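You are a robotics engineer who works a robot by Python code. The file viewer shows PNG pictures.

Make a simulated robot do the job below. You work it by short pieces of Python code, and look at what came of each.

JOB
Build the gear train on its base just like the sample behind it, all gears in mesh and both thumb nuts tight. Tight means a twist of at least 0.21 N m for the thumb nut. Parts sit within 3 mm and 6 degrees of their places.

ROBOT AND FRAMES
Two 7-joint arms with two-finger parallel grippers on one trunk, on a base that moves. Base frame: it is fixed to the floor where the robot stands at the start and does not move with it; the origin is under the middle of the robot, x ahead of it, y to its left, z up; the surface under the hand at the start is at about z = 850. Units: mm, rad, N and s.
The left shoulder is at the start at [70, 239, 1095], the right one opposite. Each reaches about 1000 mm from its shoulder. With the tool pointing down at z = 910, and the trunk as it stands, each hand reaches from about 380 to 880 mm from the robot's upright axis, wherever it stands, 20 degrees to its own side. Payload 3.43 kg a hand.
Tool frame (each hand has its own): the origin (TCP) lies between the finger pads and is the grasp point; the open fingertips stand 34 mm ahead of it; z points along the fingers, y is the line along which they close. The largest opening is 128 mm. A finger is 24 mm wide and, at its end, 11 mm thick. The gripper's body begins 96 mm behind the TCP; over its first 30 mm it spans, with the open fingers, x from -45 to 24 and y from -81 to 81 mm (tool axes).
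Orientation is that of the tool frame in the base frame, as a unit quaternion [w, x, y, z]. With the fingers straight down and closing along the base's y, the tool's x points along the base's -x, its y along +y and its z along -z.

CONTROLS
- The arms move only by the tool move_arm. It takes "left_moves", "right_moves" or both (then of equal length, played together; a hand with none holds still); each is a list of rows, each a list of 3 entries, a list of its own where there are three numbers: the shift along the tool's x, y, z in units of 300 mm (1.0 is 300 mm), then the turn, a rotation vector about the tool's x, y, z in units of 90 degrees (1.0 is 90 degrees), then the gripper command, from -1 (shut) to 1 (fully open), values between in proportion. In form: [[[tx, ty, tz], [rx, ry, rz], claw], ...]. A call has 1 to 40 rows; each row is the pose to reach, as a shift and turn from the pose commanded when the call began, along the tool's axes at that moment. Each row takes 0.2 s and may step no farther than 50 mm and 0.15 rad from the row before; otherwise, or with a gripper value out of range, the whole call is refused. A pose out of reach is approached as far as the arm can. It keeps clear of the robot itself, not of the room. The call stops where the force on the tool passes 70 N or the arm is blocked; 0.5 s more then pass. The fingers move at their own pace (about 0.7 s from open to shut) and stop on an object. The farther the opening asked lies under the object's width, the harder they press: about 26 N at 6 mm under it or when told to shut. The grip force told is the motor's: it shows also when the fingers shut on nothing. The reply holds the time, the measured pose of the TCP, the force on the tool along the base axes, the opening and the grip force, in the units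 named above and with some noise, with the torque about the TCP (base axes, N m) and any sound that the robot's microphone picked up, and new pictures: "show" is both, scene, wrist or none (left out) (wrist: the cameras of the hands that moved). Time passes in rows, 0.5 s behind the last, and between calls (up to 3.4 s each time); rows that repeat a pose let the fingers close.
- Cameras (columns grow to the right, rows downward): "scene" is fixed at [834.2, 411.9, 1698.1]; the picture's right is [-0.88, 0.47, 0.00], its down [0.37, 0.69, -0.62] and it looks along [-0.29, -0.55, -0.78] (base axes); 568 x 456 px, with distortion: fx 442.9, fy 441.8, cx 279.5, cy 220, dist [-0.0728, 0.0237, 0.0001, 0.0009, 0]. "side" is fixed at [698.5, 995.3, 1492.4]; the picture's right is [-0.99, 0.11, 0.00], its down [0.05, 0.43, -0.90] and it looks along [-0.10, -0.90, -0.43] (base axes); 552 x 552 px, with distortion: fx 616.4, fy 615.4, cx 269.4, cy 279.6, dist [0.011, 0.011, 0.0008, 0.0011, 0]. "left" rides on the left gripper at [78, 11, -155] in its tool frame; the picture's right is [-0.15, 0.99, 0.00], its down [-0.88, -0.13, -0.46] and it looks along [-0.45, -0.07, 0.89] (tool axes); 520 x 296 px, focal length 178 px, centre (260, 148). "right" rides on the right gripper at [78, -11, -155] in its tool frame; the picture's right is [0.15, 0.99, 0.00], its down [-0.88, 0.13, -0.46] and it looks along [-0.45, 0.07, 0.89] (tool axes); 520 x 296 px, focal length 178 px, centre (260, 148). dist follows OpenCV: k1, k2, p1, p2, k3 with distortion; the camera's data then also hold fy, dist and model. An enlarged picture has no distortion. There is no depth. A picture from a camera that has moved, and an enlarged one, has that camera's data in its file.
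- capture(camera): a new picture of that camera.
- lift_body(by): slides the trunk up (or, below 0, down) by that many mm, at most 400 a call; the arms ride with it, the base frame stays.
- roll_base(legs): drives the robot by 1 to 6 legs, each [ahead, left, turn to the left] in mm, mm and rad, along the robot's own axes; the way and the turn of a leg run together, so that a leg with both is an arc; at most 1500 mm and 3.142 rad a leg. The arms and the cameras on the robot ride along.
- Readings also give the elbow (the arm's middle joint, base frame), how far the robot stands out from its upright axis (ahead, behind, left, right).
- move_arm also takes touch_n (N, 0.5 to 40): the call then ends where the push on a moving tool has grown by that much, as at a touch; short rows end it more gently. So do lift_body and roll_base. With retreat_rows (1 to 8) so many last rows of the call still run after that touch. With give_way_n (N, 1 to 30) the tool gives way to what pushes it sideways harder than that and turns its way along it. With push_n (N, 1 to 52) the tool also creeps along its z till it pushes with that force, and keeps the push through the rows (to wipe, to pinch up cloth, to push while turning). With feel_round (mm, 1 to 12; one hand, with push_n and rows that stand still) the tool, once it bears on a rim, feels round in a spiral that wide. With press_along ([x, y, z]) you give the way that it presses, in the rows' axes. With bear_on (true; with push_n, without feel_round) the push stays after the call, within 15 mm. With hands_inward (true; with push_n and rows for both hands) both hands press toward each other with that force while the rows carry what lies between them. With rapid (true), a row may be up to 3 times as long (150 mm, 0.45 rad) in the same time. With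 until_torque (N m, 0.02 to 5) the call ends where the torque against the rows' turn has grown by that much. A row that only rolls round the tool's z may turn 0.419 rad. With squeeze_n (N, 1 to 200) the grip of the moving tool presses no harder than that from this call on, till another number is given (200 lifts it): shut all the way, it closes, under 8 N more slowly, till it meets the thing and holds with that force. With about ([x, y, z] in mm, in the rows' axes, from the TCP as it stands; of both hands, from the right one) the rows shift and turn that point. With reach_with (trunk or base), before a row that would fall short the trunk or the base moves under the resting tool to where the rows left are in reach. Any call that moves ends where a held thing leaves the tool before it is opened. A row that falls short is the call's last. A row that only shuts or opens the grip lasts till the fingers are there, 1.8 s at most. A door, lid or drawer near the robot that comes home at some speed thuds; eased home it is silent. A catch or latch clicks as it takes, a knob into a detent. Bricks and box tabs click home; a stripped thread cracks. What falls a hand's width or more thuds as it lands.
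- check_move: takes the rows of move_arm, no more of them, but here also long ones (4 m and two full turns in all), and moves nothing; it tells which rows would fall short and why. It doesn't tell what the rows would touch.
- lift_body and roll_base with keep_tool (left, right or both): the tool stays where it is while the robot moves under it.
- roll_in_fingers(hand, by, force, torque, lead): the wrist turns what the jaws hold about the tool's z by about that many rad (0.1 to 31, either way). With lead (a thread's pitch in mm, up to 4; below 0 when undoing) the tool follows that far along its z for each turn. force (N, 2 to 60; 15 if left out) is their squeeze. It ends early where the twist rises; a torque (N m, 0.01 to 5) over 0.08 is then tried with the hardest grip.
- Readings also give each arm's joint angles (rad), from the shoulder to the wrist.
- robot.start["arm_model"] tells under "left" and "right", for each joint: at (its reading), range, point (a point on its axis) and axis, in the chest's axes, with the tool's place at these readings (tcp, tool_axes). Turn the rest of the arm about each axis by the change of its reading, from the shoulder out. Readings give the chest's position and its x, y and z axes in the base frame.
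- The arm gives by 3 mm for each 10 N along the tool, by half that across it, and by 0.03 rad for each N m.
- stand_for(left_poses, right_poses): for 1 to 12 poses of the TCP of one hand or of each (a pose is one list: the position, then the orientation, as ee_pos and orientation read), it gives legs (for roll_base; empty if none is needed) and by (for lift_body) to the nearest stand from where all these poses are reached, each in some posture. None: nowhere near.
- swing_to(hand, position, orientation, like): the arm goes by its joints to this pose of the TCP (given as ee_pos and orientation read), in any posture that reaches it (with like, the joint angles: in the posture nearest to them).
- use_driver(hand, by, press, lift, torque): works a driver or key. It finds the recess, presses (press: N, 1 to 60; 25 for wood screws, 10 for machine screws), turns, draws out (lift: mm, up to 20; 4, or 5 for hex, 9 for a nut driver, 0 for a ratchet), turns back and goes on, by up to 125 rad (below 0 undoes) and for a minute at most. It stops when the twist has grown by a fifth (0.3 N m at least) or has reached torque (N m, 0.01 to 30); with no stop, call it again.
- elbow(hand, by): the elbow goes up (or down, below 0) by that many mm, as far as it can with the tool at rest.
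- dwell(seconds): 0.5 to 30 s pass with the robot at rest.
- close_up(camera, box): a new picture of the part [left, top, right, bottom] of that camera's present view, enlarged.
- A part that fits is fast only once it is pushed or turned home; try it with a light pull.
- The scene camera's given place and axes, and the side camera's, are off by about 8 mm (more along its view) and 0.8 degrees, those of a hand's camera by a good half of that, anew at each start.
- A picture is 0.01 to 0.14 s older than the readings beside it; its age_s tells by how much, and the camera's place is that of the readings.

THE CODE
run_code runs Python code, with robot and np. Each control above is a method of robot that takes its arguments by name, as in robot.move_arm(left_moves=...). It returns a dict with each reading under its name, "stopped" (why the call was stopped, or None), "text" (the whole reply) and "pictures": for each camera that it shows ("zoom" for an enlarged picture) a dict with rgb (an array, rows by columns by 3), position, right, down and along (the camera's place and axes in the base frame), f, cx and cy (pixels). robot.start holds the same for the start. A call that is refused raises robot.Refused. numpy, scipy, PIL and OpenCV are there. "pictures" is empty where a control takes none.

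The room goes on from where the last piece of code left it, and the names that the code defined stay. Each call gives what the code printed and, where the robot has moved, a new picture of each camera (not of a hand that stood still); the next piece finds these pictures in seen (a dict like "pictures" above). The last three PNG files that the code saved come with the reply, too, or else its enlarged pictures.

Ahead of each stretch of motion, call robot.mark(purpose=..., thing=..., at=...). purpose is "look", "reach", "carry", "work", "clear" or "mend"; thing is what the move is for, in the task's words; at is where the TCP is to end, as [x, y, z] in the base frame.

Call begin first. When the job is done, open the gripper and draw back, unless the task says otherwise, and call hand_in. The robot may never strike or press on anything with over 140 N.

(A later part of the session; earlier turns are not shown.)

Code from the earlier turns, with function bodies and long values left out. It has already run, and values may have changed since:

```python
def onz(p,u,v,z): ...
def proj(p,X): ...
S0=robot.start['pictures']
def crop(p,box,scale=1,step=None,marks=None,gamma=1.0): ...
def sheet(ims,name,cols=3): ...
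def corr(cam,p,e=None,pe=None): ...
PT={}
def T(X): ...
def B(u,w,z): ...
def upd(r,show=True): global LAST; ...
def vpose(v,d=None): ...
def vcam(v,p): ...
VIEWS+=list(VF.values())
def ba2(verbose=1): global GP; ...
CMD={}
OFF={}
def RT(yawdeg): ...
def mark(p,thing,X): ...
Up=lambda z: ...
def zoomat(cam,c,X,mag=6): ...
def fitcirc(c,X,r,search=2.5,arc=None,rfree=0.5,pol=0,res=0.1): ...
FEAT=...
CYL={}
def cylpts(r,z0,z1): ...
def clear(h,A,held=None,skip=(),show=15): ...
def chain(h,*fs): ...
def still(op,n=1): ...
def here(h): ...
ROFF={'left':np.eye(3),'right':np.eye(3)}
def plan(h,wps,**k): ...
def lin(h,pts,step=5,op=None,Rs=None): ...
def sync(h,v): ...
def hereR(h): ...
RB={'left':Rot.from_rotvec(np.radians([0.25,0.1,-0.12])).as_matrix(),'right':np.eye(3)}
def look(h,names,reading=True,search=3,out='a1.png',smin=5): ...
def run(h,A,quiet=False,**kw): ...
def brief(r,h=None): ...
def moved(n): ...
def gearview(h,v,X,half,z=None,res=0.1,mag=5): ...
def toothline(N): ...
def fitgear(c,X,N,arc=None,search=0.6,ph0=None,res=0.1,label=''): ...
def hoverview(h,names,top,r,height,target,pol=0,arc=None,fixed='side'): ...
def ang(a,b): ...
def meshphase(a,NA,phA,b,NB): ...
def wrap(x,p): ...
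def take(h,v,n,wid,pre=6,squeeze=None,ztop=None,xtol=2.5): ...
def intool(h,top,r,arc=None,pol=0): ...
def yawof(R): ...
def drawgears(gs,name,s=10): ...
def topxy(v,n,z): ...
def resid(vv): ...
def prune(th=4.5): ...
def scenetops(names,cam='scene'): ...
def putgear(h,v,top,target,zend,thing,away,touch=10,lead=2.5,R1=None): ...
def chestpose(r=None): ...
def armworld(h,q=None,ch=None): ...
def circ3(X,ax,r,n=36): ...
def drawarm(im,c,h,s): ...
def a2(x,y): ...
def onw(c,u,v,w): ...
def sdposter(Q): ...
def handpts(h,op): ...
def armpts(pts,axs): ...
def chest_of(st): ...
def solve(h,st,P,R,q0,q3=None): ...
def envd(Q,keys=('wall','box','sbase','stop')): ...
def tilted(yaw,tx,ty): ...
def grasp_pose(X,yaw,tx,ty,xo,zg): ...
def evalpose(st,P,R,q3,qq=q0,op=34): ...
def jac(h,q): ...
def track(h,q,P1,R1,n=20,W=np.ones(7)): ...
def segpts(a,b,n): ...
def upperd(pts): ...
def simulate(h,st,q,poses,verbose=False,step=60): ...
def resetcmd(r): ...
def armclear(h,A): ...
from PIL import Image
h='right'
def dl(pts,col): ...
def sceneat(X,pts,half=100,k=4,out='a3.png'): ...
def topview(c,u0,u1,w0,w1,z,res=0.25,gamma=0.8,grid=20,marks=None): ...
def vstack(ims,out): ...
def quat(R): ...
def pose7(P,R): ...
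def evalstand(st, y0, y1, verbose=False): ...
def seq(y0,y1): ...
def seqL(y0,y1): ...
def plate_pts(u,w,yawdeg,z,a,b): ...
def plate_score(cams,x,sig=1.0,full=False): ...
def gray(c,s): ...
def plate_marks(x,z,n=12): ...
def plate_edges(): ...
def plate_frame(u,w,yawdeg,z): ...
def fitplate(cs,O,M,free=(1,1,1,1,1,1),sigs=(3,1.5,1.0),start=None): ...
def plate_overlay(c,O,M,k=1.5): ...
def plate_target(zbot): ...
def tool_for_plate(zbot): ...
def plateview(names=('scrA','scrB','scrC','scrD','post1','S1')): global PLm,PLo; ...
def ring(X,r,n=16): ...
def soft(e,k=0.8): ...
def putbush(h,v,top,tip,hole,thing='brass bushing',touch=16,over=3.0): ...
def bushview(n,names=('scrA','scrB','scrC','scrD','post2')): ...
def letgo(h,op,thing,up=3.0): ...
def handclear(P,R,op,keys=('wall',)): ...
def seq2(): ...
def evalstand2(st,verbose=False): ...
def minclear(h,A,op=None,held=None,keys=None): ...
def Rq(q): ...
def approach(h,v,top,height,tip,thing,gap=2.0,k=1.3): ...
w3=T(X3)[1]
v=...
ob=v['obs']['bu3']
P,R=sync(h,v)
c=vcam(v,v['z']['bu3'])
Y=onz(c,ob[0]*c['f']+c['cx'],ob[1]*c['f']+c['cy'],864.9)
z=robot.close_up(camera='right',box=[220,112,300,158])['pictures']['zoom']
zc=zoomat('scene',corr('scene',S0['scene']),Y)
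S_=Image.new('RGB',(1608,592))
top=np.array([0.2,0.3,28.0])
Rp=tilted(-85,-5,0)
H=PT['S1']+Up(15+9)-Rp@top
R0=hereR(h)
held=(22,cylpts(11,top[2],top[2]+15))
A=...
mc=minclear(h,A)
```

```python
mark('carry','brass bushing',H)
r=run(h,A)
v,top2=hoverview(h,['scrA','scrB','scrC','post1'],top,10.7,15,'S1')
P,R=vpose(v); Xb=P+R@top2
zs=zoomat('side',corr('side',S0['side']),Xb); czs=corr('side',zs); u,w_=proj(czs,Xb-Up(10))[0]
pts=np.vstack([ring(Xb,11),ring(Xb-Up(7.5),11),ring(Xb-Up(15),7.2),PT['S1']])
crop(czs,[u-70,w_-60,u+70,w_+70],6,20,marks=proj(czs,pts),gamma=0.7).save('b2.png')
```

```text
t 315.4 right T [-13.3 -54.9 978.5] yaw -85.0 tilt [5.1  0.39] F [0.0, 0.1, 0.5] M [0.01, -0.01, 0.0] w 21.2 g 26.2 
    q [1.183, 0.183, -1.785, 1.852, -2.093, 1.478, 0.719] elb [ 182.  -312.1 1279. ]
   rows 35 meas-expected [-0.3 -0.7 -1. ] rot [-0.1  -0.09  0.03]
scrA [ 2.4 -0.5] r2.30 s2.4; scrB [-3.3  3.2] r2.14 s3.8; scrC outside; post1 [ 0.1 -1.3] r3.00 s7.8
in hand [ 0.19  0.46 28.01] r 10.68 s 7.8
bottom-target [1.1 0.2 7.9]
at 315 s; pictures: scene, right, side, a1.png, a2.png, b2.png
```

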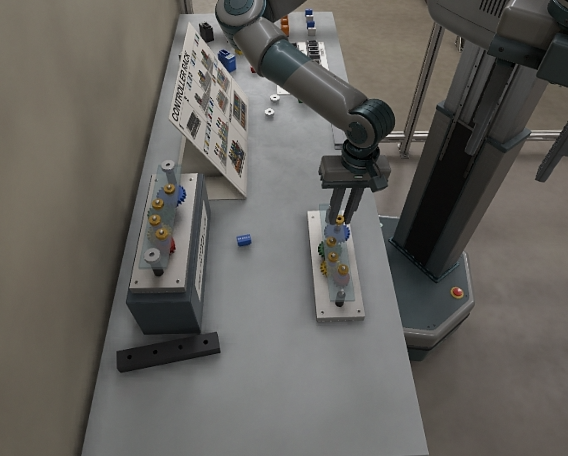

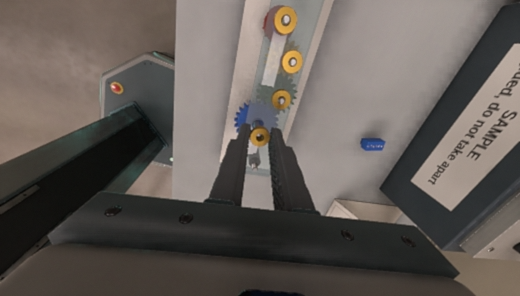

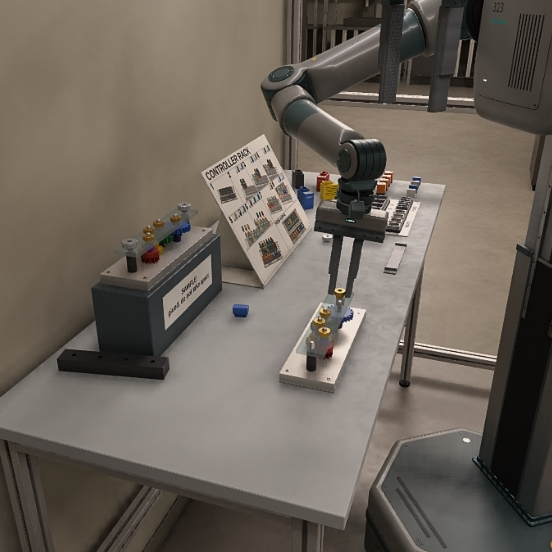

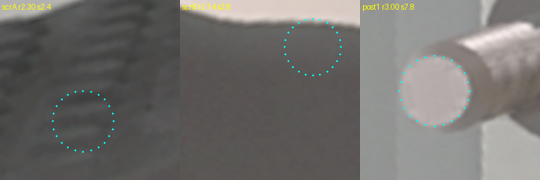

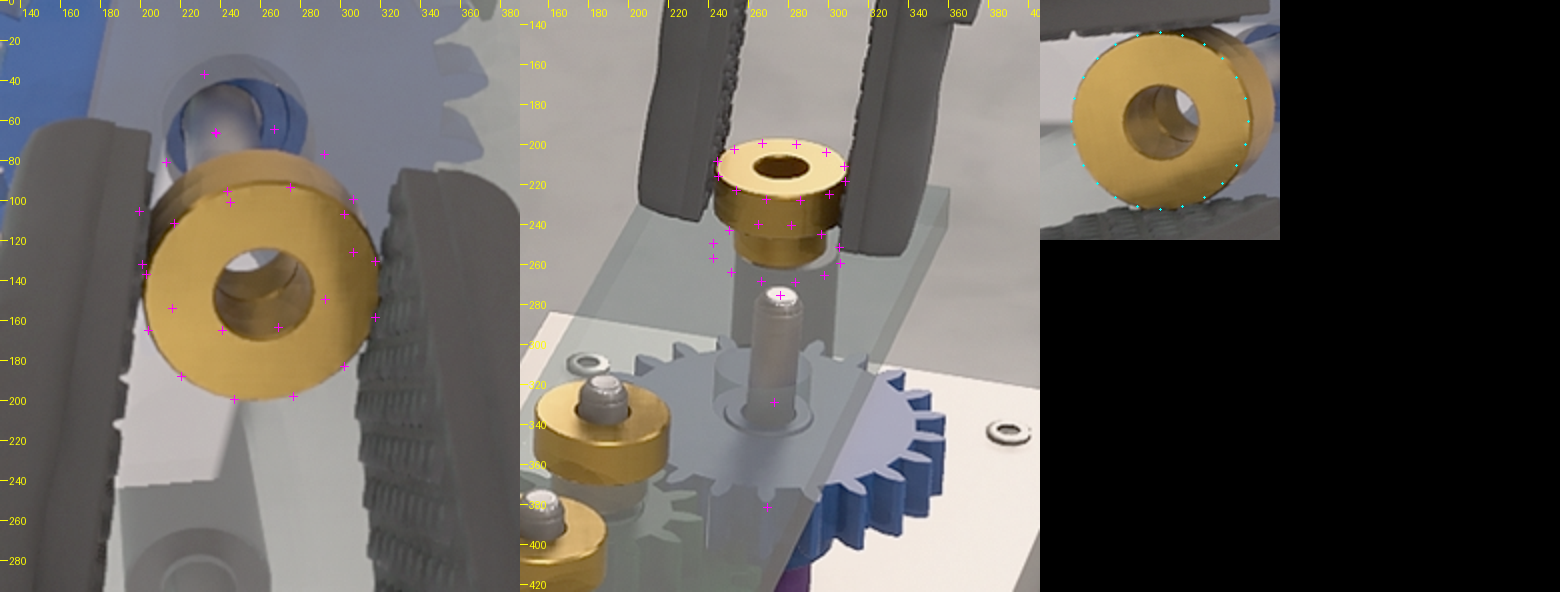

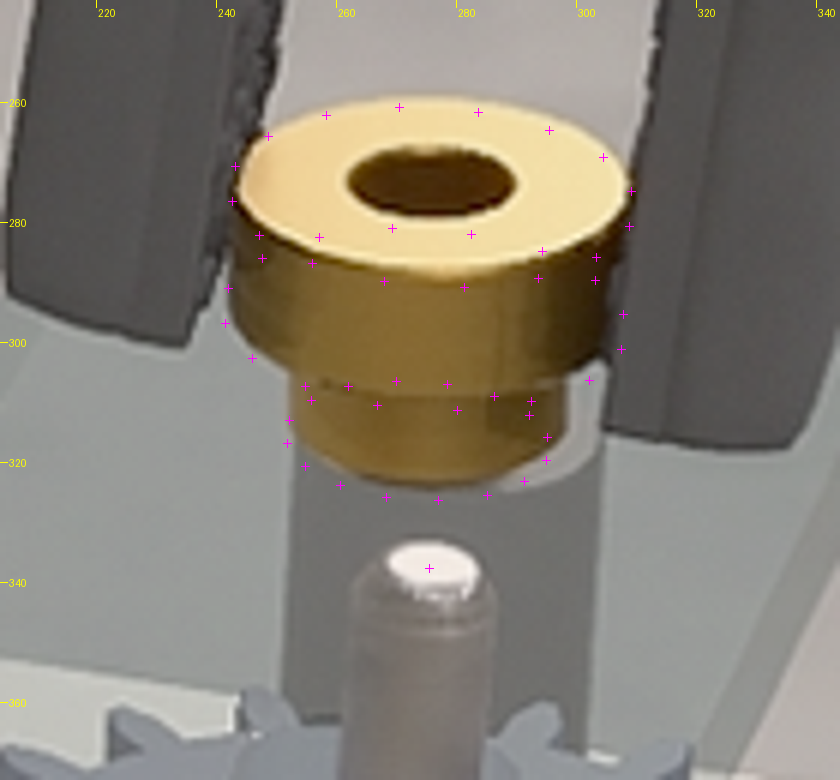

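```python
def tipcheck(v,names=('S2','S3','S4')):
    scenetops(list(names)); ims=[]; E_=[]
    for n in names:
        X=PT[n+'sc']; z=zoomat(h,vcam(v,v['p0']),X); Y,rr,s,im=fitcirc(vcam(v,z),X,2.45,2.5,rfree=0.3); ims.append(im); print(n,(T(Y)-T(X)).round(2),round(rr,2),round(s,1))
        if s>5: E_.append(Y-X)
    sheet(ims,'b3.png',4); return np.mean(E_,0)
e=tipcheck(v); print(T(e)-T(e*0))
```

```text
S2 [ 0.2 -0.2] 2.94 8.7
S3 [0.  0.1] 2.9 9.3
S4 [-0.1 -0.2] 2.86 10.0
S2 [-0.5 -0.2  0. ] 2.67 8.7
S3 [-0.4 -0.2  0. ] 2.59 10.2
S4 [-0.4 -0.4  0. ] 2.59 10.4
[-0.4 -0.3  0. ]
at 315 s; pictures: b3.png
```

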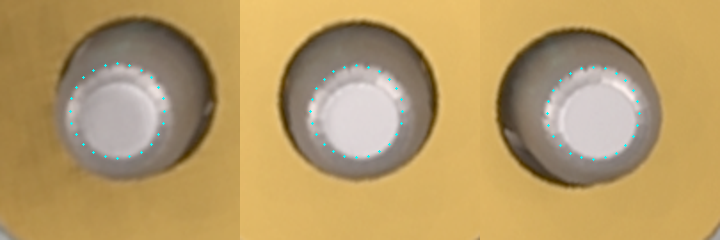

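```python
r=approach(h,v,top2,15,'S1','brass bushing',gap=2.0,k=0.7)
v,top2=hoverview(h,['scrB','scrD','post1'],top,10.7,15,'S1')
e=tipcheck(v); print(T(e)-T(e*0))
```

```text
pose [-12.6 -53.8 978.3] OFF [-0.   1.2 -0.1] ROFF [-0.11 -0.09  0.03]
t 316.4 right T [-12.  -53.3 973.2] yaw -84.9 tilt [5.09 0.39] F [0.6, 0.0, 0.2] M [0.02, -0.03, -0.02] w 21.2 g 26.2 
    q [1.175, 0.182, -1.791, 1.841, -2.101, 1.471, 0.716] elb [ 179.4 -313.2 1275.8]
   rows 3 meas-expected [1.1 0.1 0.7] rot [-0.1  -0.09  0.12]
scrB [-3.3  3. ] r2.34 s3.7; scrD outside; post1 [ 0.3 -1. ] r3.00 s8.0
in hand [ 0.19  0.46 28.01] r 10.68 s 7.9
bottom-target [0.6 0.5 2.6]
S2 [ 0.3 -0.3] 2.94 9.9
S3 [0.  0.1] 2.9 9.2
S4 [-0.1 -0.2] 2.86 10.1
S2 [-0.5  0.1  0. ] 2.67 9.5
S3 [-0.4  0.2  0. ] 2.63 10.2
S4 [-0.4  0.1  0. ] 2.63 10.8
[-0.4  0.1  0. ]
at 316 s; pictures: scene, right, side, a1.png, a2.png, b3.png
```

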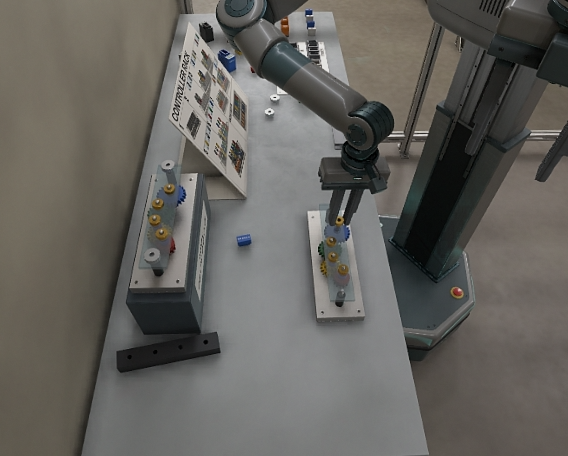

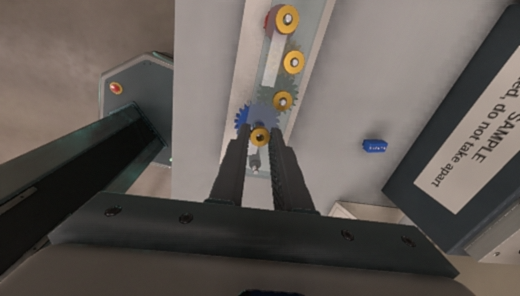

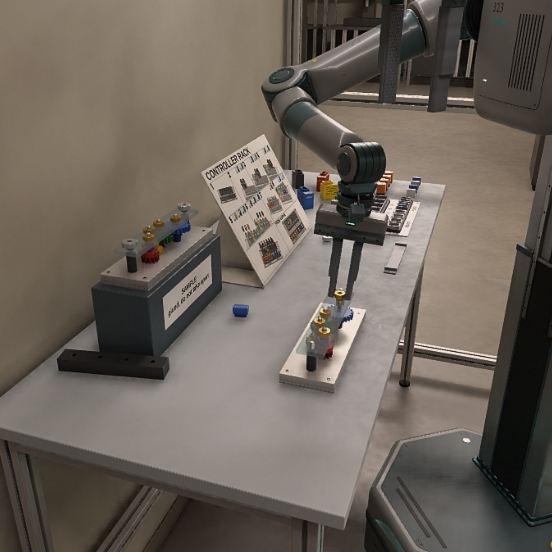

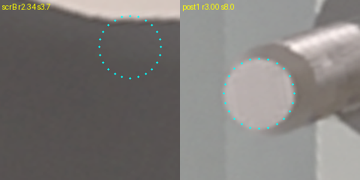

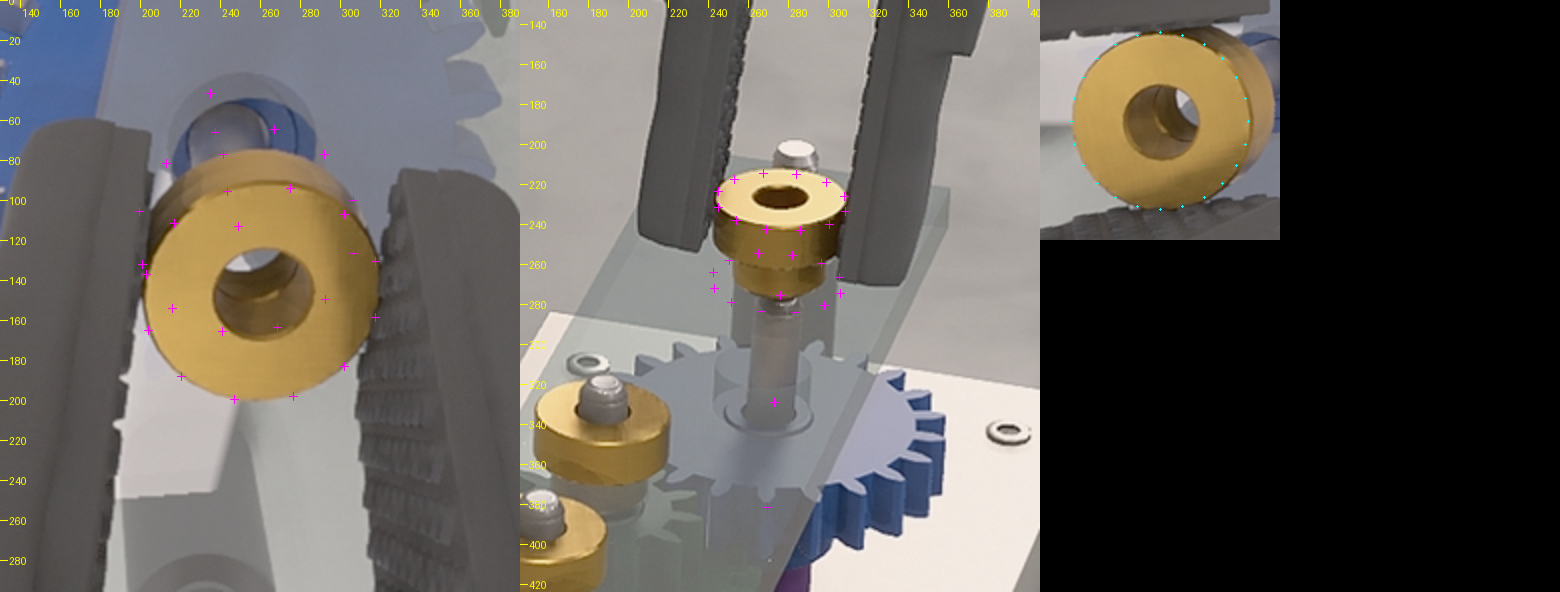

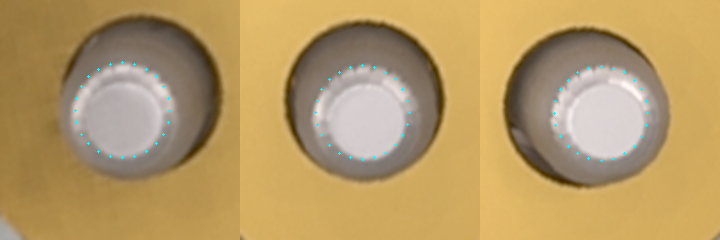

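```python
PT['H1']=PT['H1']+B(-0.2,-0.3,0)-B(0,0,0); PT['H1x']=PT['H1']+B(0.4,0.3,0)-B(0,0,0)
E=putbush(h,v,top2,'S1','H1x',over=1.0,touch=12); bushview('H1')
```

```text
pose [-13.  -53.5 973. ] OFF [0.1 1.6 0.4] ROFF [-0.06 -0.11  0.06]
t 318.5 right T [-12.3 -51.6 949.4] yaw -85.1 tilt [4.93 0.08] F [-2.1, -1.6, 3.7] M [-0.06, 0.1, 0.0] w 20.6 g 26.0 
    q [1.143, 0.175, -1.81, 1.792, -2.128, 1.44, 0.695] elb [ 173.5 -311.9 1264.3]
   rows 9 meas-expected [0.1 1.2 0.7] rot [-0.29  0.19 -0.14]
above its seat by -0.3 []
at 319 s; pictures: scene, right, side, a3.png
```

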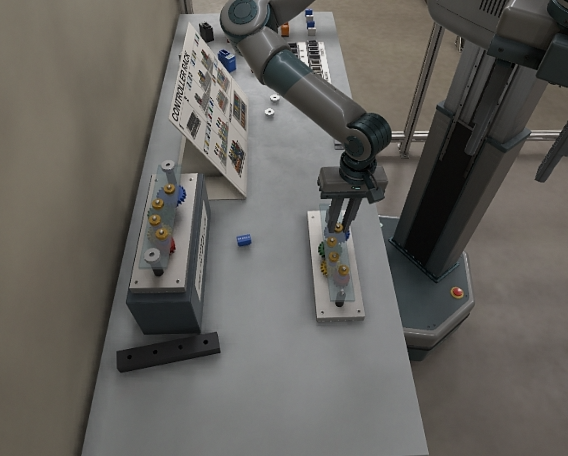

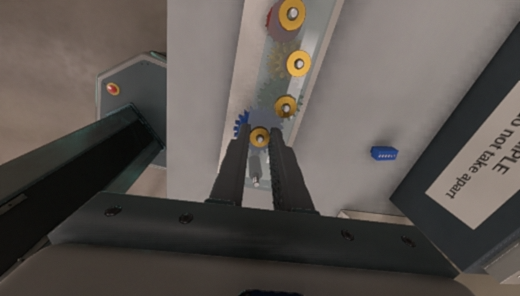

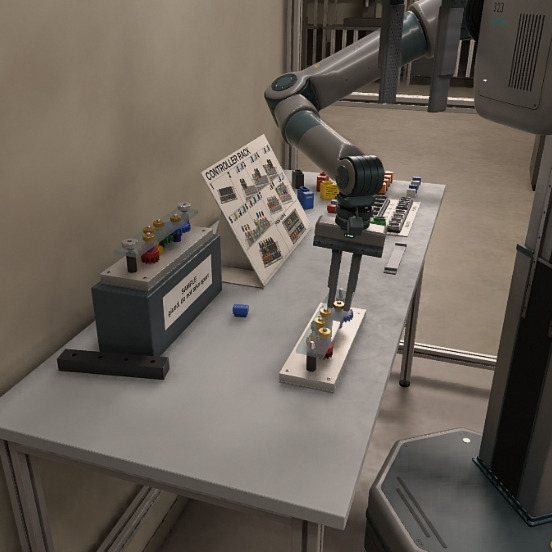

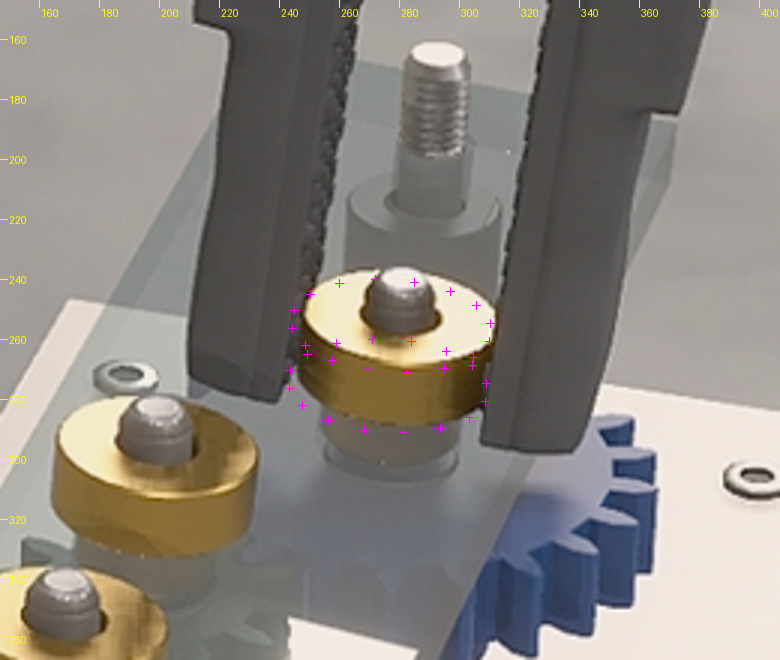

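```python
PT['B1']=PT['H1']+Up(8); CYL['B1']=11; CYL.pop('S1',None); CYL.pop('bu3',None)
P0=here(h); R0=hereR(h)
mark('clear','brass bushing',P0+Up(30))
r=run(h,still(32)); ROFF[h]=RB[h]; bushview('H1')
print({k:T(PT[k]).tolist() for k in('nut1','nut2','post1','post2')})
zs=corr('side',zoomat('side',corr('side',S0['side']),PT['nut1'])); u,w_=proj(zs,PT['nut1']-Up(7))[0]
pts=np.vstack([ring(PT['nut1'],14),ring(PT['nut1']-Up(10),14),ring(PT['nut1']-Up(14.5),8)])
zc=corr('scene',zoomat('scene',corr('scene',S0['scene']),PT['nut1'])); u2,w2=proj(zc,PT['nut1']-Up(7))[0]
sheet([crop(zs,[u-50,w_-45,u+50,w_+45],6,20,marks=proj(zs,pts),gamma=0.9),crop(zc,[u2-50,w2-45,u2+50,w2+45],6,20,marks=proj(zc,pts),gamma=0.9)],'b1.png',2)
```

```text
t 319.6 right T [-12.2 -50.8 950.1] yaw -85.1 tilt [4.93 0.08] F [-0.6, -0.1, 1.1] M [-0.02, 0.0, -0.01] w 31.6 g 0.1 
    q [1.143, 0.175, -1.808, 1.794, -2.128, 1.442, 0.695] elb [ 174.9 -309.  1262.8]
   rows 1 meas-expected [0.5 1.9 1.4] rot [-0.29  0.19 -0.14]
{'nut1': [137.2, -543.9, 864.3], 'nut2': [119.3, -615.0, 864.5], 'post1': [0.2, -111.6, 925.3], 'post2': [-0.3, 111.5, 925.7]}
at 320 s; pictures: scene, right, side, a3.png, b1.png
```

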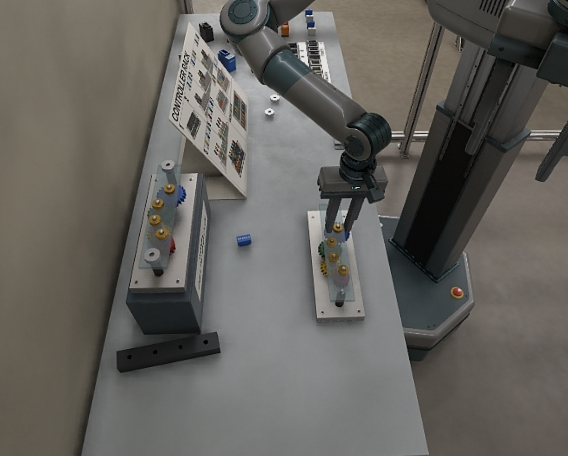

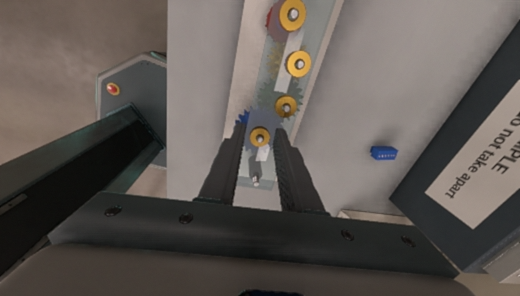

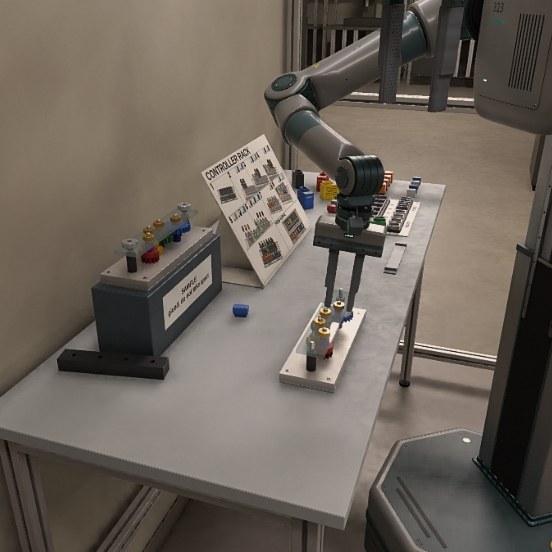

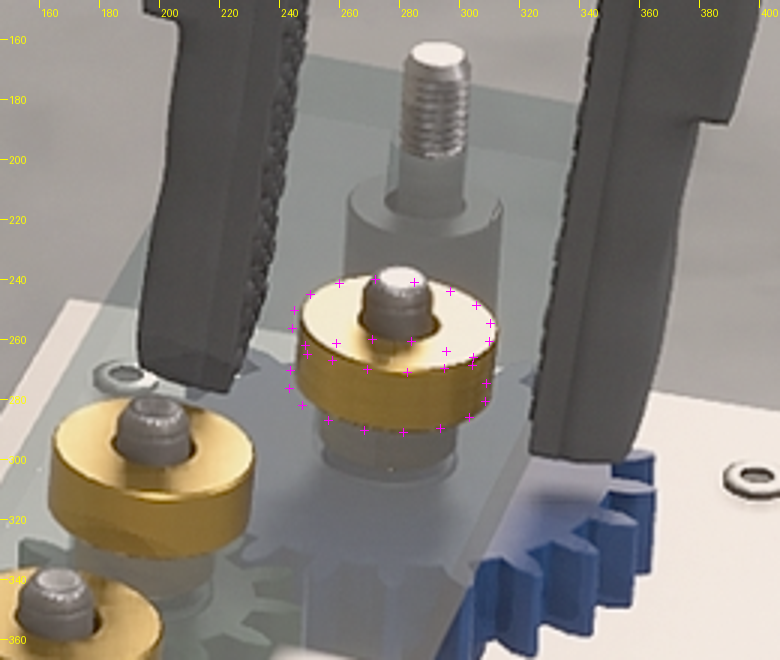

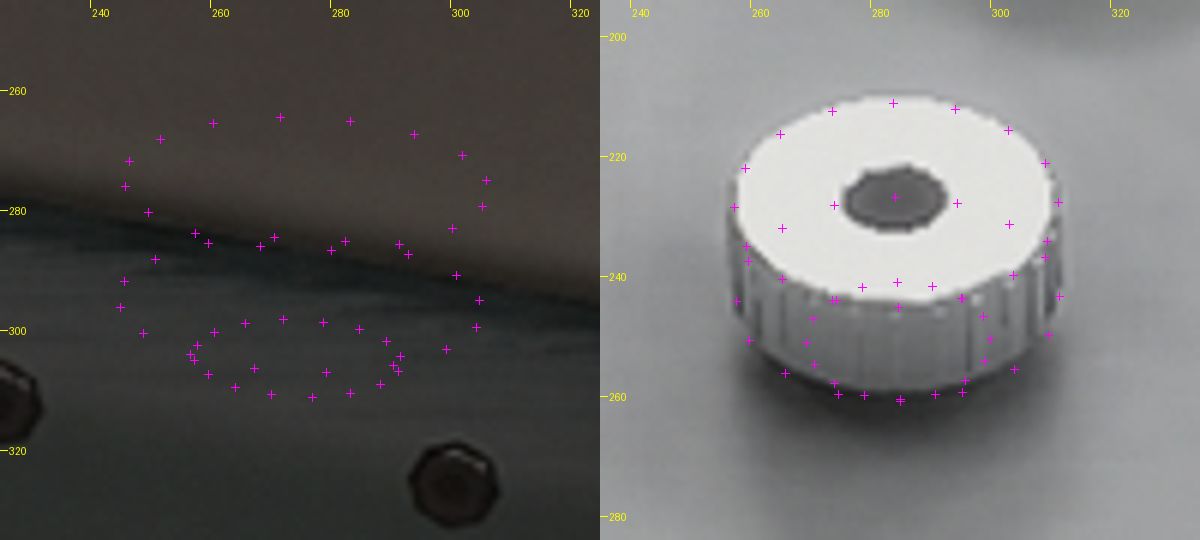

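```python
P0=here(h); R0=hereR(h)
Pg=PT['nut1']+Up(23.5); Rg=RT(-45)
A=plan(h,[(P0+Up(42),R0,34,15),(B(122,-470,975),Rg,44,70),(Pg+Up(22),Rg,44,12),(Pg,Rg,44,0)],vmax=48,acc=16,vend=6)
clear(h,A,skip=('nut1',),show=25); armclear(h,A)
mark('reach','thumb nut',Pg)
r=run(h,A)
FEAT['nut1']=FEAT['nut2']=(4.5,1)
v=look(h,['nut1','nut2'],search=5)
```

```text
clear 18 {'plate': (-0.6, 0.0), 'table': (4.0, 18), 'B1': (4.3, 0.0), 'Bl': (6.6, 0.0), 'G': (13.2, 0.0), 'B2': (14.2, 0.0), 'Gb': (23.3, 0.0), 'nut2': (24.9, 17.0)} | every row is in reach
arm: forearm 146@17 upper 151@4 joint margin 0.15@9 [ 1.19  1.32 -2.27  2.1  -2.4   0.79 -0.55] [ 167. -765. 1378.]
t 324.3 right T [ 137.6 -542.5  885.7] yaw -45.0 tilt [-0.02 -0.11] F [-0.4, 0.1, -0.5] M [0.0, -0.01, -0.06] w 43.8 g 0.1 
    q [1.114, 1.328, -2.178, 2.103, -2.396, 0.812, -0.567] elb [ 161.8 -769.5 1373. ]
   rows 18 meas-expected [ 1.   1.1 -2.1] rot [-0.09  0.07 -0.04]
nut1 [0.1 0.5] r4.48 s8.0; nut2 [-0.2  0.2] r4.48 s8.6
at 324 s; pictures: scene, right, side, a1.png
```

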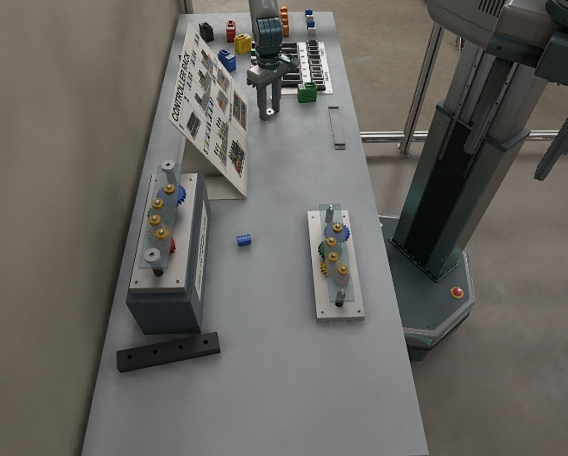

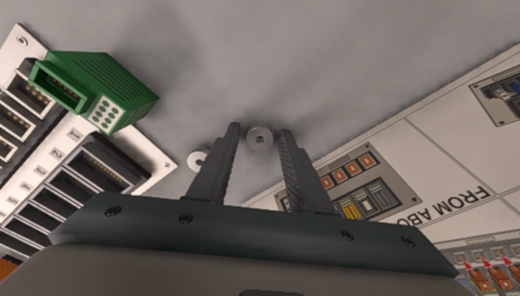

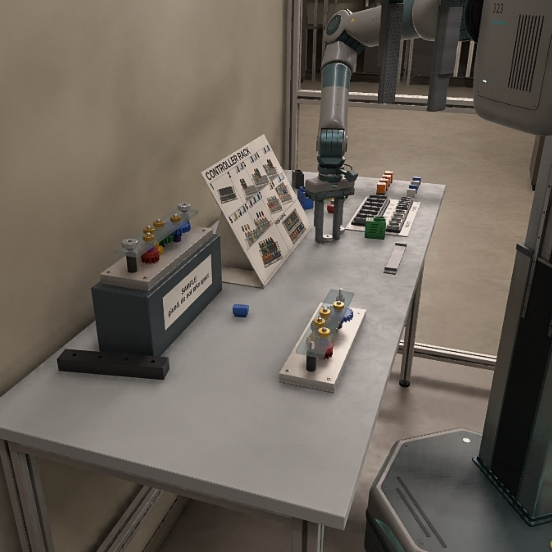

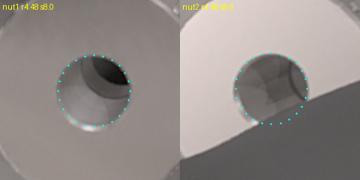

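```python
v['obs'].pop('nut2',None)
top=take(h,v,'nut1',28.5,ztop=23.0,xtol=1.2)
Rp=RT(90); H=PT['post1']+Up(14.5+7)-Rp@top
P0=here(h); R0=hereR(h)
held=(28,cylpts(14.3,top[2],top[2]+14.5))
A=plan(h,[(P0+Up(30),R0,0,15),(B(100,-420,985),RT(-10),0,60),(H+Up(24),Rp,0,20),(H,Rp,0,0)],vmax=46,acc=14,vend=5)
clear(h,A,held=held,show=25); armclear(h,A)
```

```text
pose [ 137.2 -544.2  886.9] OFF [ 0.   1.3 -0.6] ROFF [-0.09  0.04 -0.08]
top in tool [ 0.409  0.305 22.459]
t 325.2 right T [ 137.6 -542.   885.6] yaw -45.0 tilt [-0.13 -0.09] F [0.4, 0.5, 0.0] M [0.07, 0.0, 0.01] w 26.6 g 25.9 
    q [1.115, 1.326, -2.176, 2.103, -2.389, 0.812, -0.572] elb [ 161.  -768.8 1375.3]
   rows 1 meas-expected [ 1.3  1.9 -1.3] rot [-0.03  0.16 -0.04]
clear 24 {'table': (2.6, 0.0), 'post1': (13.7, 24), 'plate': (20.8, 24)} | every row is in reach
arm: forearm 150@0 upper 171@12 joint margin 0.14@6 [ 1.47  0.2  -2.18  1.95 -1.93  1.04 -2.2 ] [ 212. -304. 1386.]
at 325 s; pictures: scene, right, side
```

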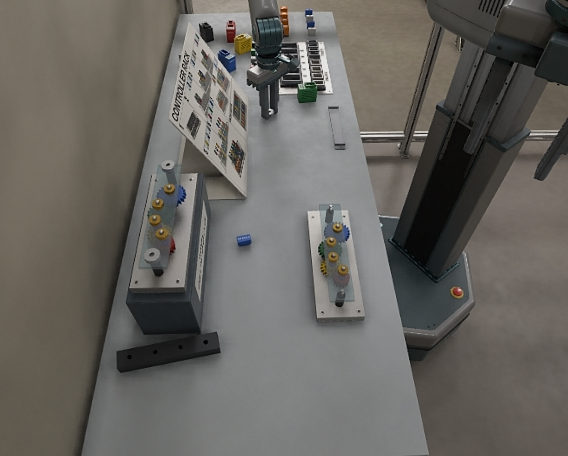

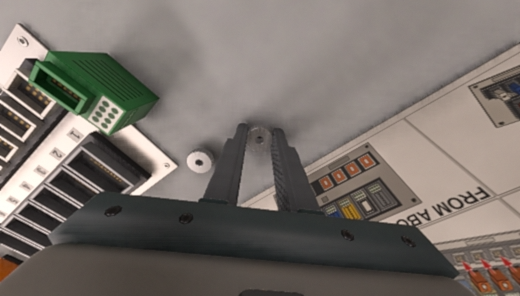

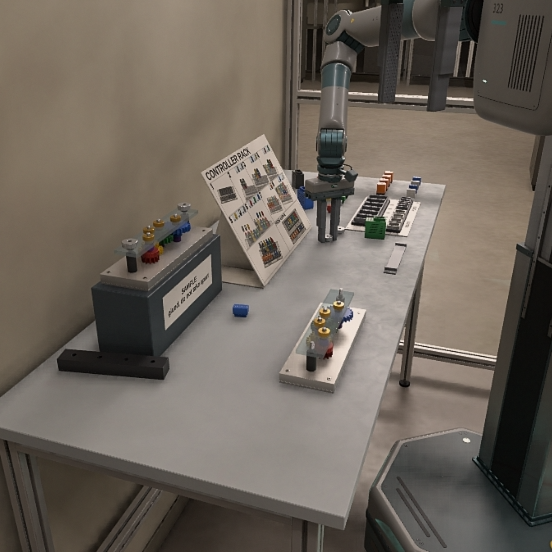

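```python
Rp=RT(105); H=PT['post1']+Up(14.5+7)-Rp@top
A=plan(h,[(P0+Up(30),R0,0,15),(B(100,-420,985),RT(-5),0,60),(H+Up(24),Rp,0,20),(H,Rp,0,0)],vmax=48,acc=14,vend=5)
clear(h,A,held=held,show=25)
mark('carry','thumb nut',H)
r=run(h,A)
v,top2=hoverview(h,['scrA','scrB','scrC','scrD','post2'],top,4.5,14.5,'post1',pol=1)
```

```text
clear 25 {'table': (2.6, 0.0), 'post1': (13.7, 25), 'plate': (20.8, 25)} | every row is in reach
t 331.4 right T [   1.6 -110.9  970.9] yaw 105.0 tilt [-0.1   0.05] F [-0.4, -0.6, 0.0] M [0.01, 0.0, -0.01] w 26.6 g 26.4 
    q [1.468, 0.208, -2.176, 1.967, -1.953, 1.047, -2.456] elb [ 210.  -305.2 1385.5]
   rows 25 meas-expected [ 1.5 -0.4  1.6] rot [0.09 0.07 0.03]
scrA [ 0.4 -0.7] r2.06 s12.8; scrB [ 0.2 -0.7] r2.10 s9.7; scrC [ 2.1 -2.9] r2.14 s3.5; scrD [0.3 3.2] r1.98 s1.5; post2 [ 2.2 -0.6] r2.80 s1.8
in hand [-0.    0.14 22.46] r 4.68 s 9.9
bottom-target [0.1 1.  8.2]
at 331 s; pictures: scene, right, side, a1.png, a2.png
```

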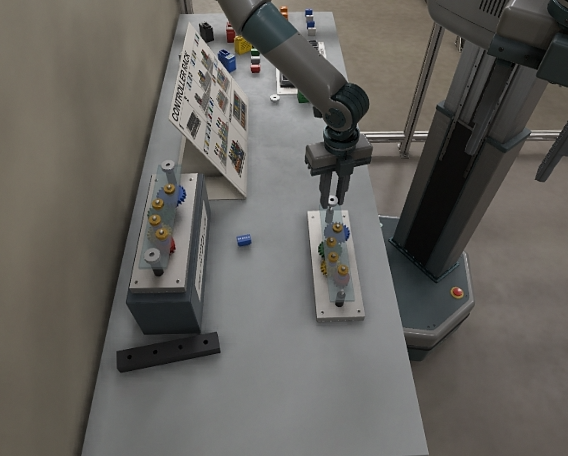

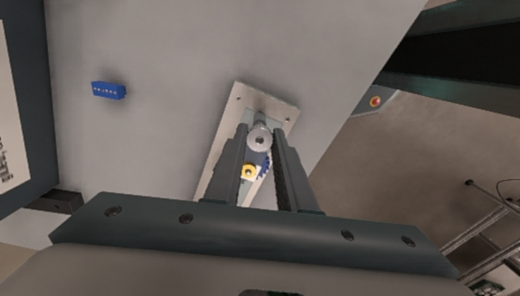

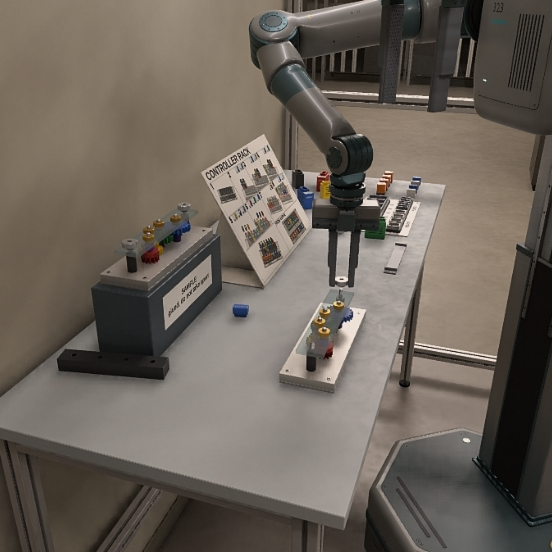

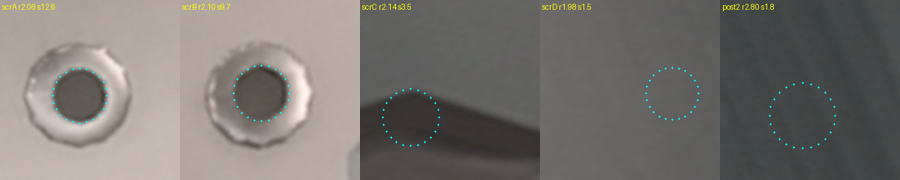

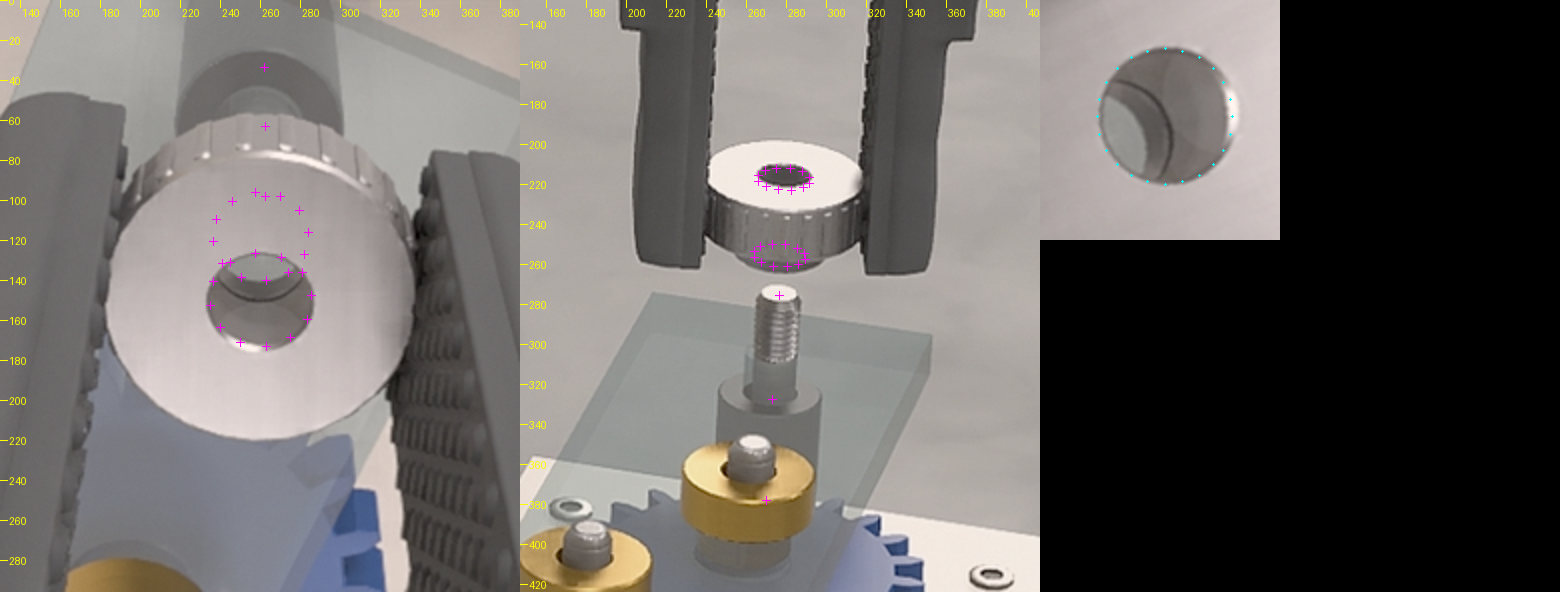

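```python
def nutdown(h,v,top,post):
    P,R=sync(h,v); bot=P+R@top-Up(14.5); d1=soft(PT[post]-bot); zt=PT[post][2]-bot[2]
    mark('carry','thumb nut',P+d1+Up(zt-2))
    r=run(h,lin(h,[P+d1+Up(zt+1.5),P+d1+Up(zt-6)],step=[3,1.2]),touch_n=4)
    print('nut bottom below post tip by',round(PT[post][2]-(r[h+'_ee_pos'][2]-top[2]-14.5),1)); return r
def nutview(post,out='b1.png'):
    zs=corr('side',zoomat('side',corr('side',S0['side']),PT[post])); u,w_=proj(zs,PT[post])[0]
    zc=corr('scene',zoomat('scene',corr('scene',S0['scene']),PT[post])); u2,w2=proj(zc,PT[post])[0]
    X=PT[post].copy(); X[2]=914.3; pts=np.vstack([PT[post],ring(X,8,8),ring(X+Up(14.5),14.2,12)])
    sheet([crop(zs,[u-80,w_-80,u+80,w_+80],4,20,marks=proj(zs,pts),gamma=0.8),crop(zc,[u2-80,w2-80,u2+80,w2+80],4,20,marks=proj(zc,pts),gamma=0.8)],out,2)
r=nutdown(h,v,top2,'post1'); print(r['text'])
v,top3=hoverview(h,['scrA','scrB'],top2,4.5,14.5,'post1',pol=1); nutview('post1')
```

```text
pose [   0.5 -110.7  970.5] OFF [0.6 1.6 0.6] ROFF [ 0.08 -0.    0.07]
t 334.2 right T [  -0.  -111.9  955.5] yaw 105.0 tilt [ 0.1  -0.05] F [1.4, -2.4, 0.6] M [-0.05, -0.04, -0.01] w 26.6 g 26.3 
    q [1.443, 0.201, -2.187, 1.944, -1.972, 1.04, -2.456] elb [ 209.1 -304.1 1376.2]
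  >> ["stopped in row 10 (right hand): the force on the tool changed by as much as was asked; the commanded pose now lies on the row's line, as far along as the tool got"]
   rows 10 meas-expected [0. 0. 0.] rot [-0.09 -0.07  0.03]
nut bottom below post tip by 6.8
time: 334.2
left_ee_pos: [427.4, 207.4, 1383.8]
left_orientation: [0.0, -0.267, 0.964, -0.002]
left_contact_force: [0.4, 0.0, -0.5]
left_moment: [-0.03, -0.01, -0.02]
left_gripper_width: 71.8
left_finger_force: 0.1
left_joint angles: [1.922, 0.988, -1.51, 2.063, -1.232, 1.78, -1.662]
left_elbow: [205.5, 450.7, 1539.3]
right_ee_pos: [424.4, -118.7, 955.5]
right_orientation: [0.0, -0.639, 0.769, -0.001]
right_contact_force: [1.4, -2.4, 0.6]
right_moment: [-0.05, -0.04, -0.01]
right_gripper_width: 26.6
right_finger_force: 26.3
right_joint angles: [1.443, 0.201, -2.187, 1.944, -1.972, 1.04, -2.456]
right_elbow: [530.0, -382.3, 1376.2]
right joints allow a turn about the tool's z of: [6.109, -0.698]
trunk travel left (down, up): [-928.0, 12.0]
robot x, y, heading: [-8.3, -174.2, 0.181]
stands out: [569.0, 299.0, 653.0, 373.0]
chest position: [-0.1, -173.1, 1447.7]
chest axes: [[0.9842, 0.1772, -0.004], [-0.1772, 0.9842, -0.0009], [0.0038, 0.0016, 1.0]]
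stopped in row 10 (right hand): the force on the tool changed by as much as was asked; the commanded pose now lies on the row's line, as far along as the tool got
scrA [-0.1 -0.9] r2.06 s12.3; scrB [ 0.  -0.8] r2.10 s10.4
in hand [ 0.25  0.12 22.46] r 4.56 s 11.3
bottom-target [-0.1 -0.1 -6.2]
at 334 s; pictures: scene, right, side, a1.png, a2.png, b1.png
```

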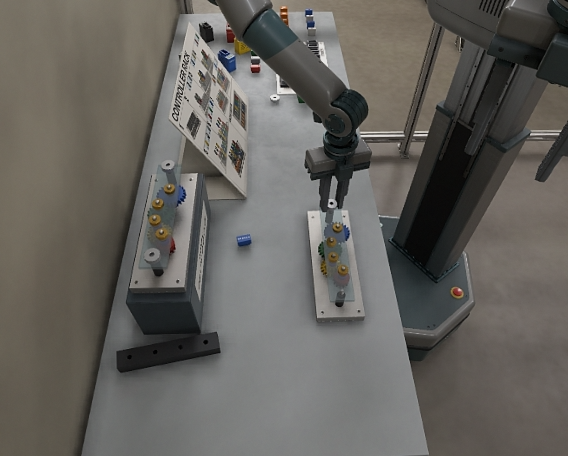

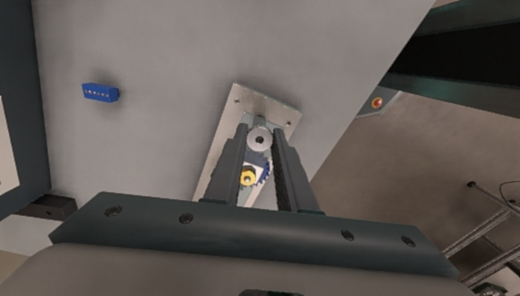

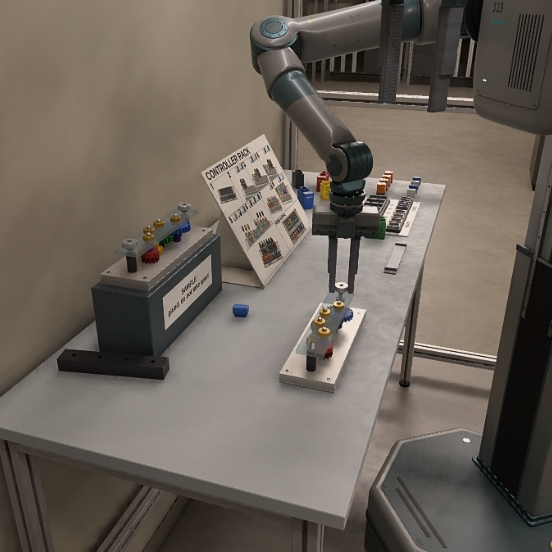

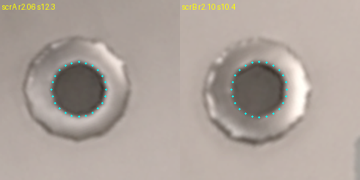

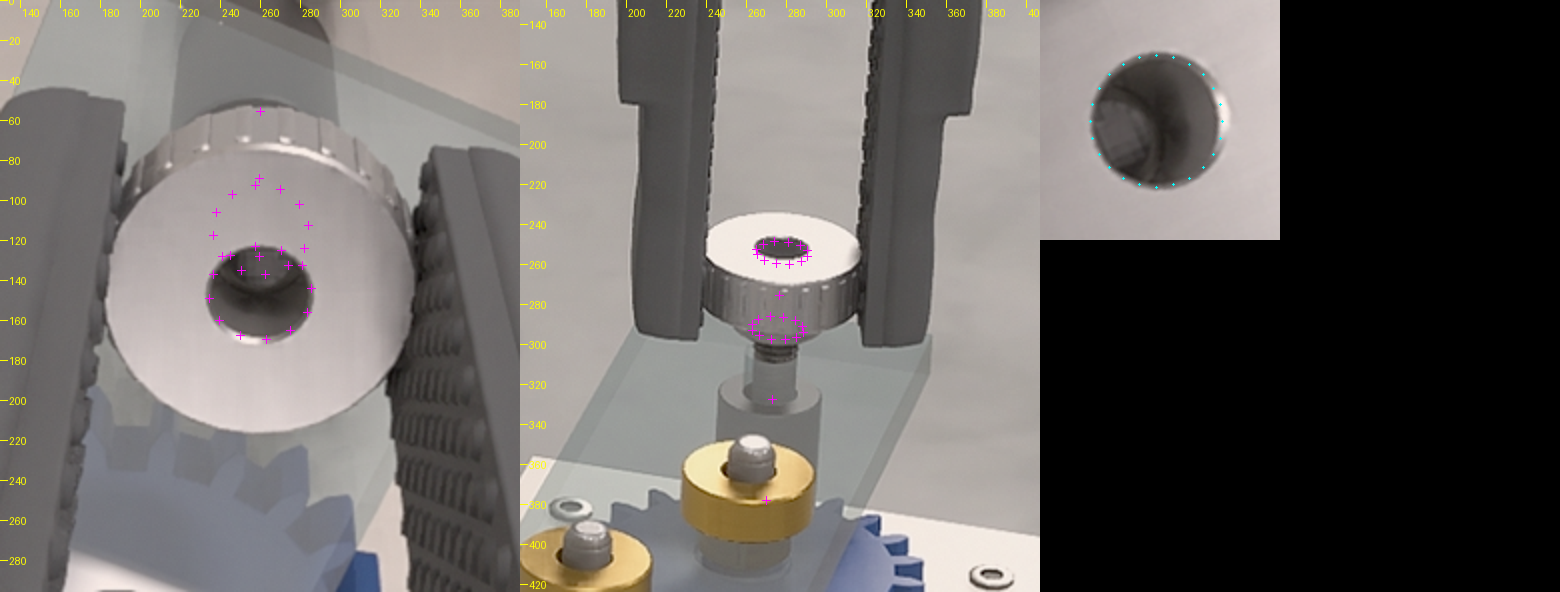

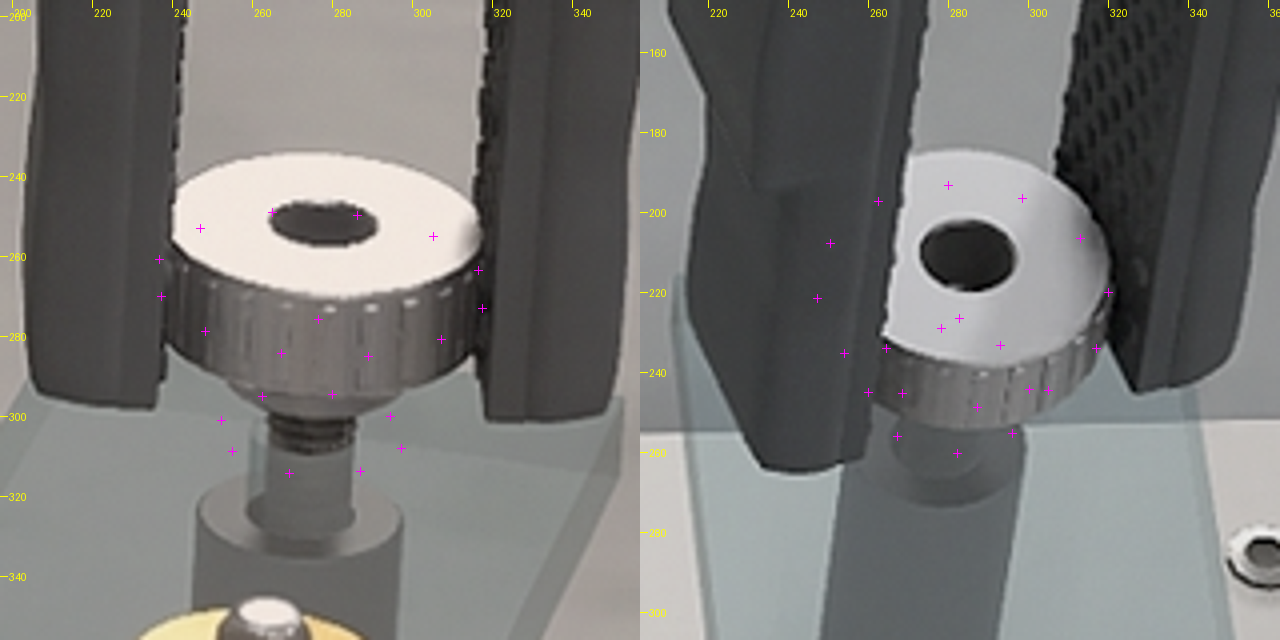

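```python
Pn=here(h); mark('work','thumb nut',Pn-Up(5))
r=upd(robot.roll_in_fingers(hand='right',by=12.5,force=15,torque=0.3,lead=1.25)); brief(r,'right')
print([l for l in r['text'].split('\n') if not l.startswith(('left','right_','chest','stands','robot','trunk'))])
nutview('post1')
```

```text
t 371.9 right T [  -0.5 -112.6  954.2] yaw -71.3 tilt [0.19 0.17] F [0.0, 0.4, 0.7] M [0.01, 0.0, -0.01] w 41.6 g 0.1 
    q [0.97, 0.356, -1.597, 1.944, -2.189, 1.56, 0.326] elb [ 182.9 -400.2 1214.3]
  >> ['fingers rolled: 12.497', 'strokes: 5']
['time: 371.9', 'fingers rolled: 12.497', 'strokes: 5']
at 372 s; pictures: scene, right, side, b1.png
```

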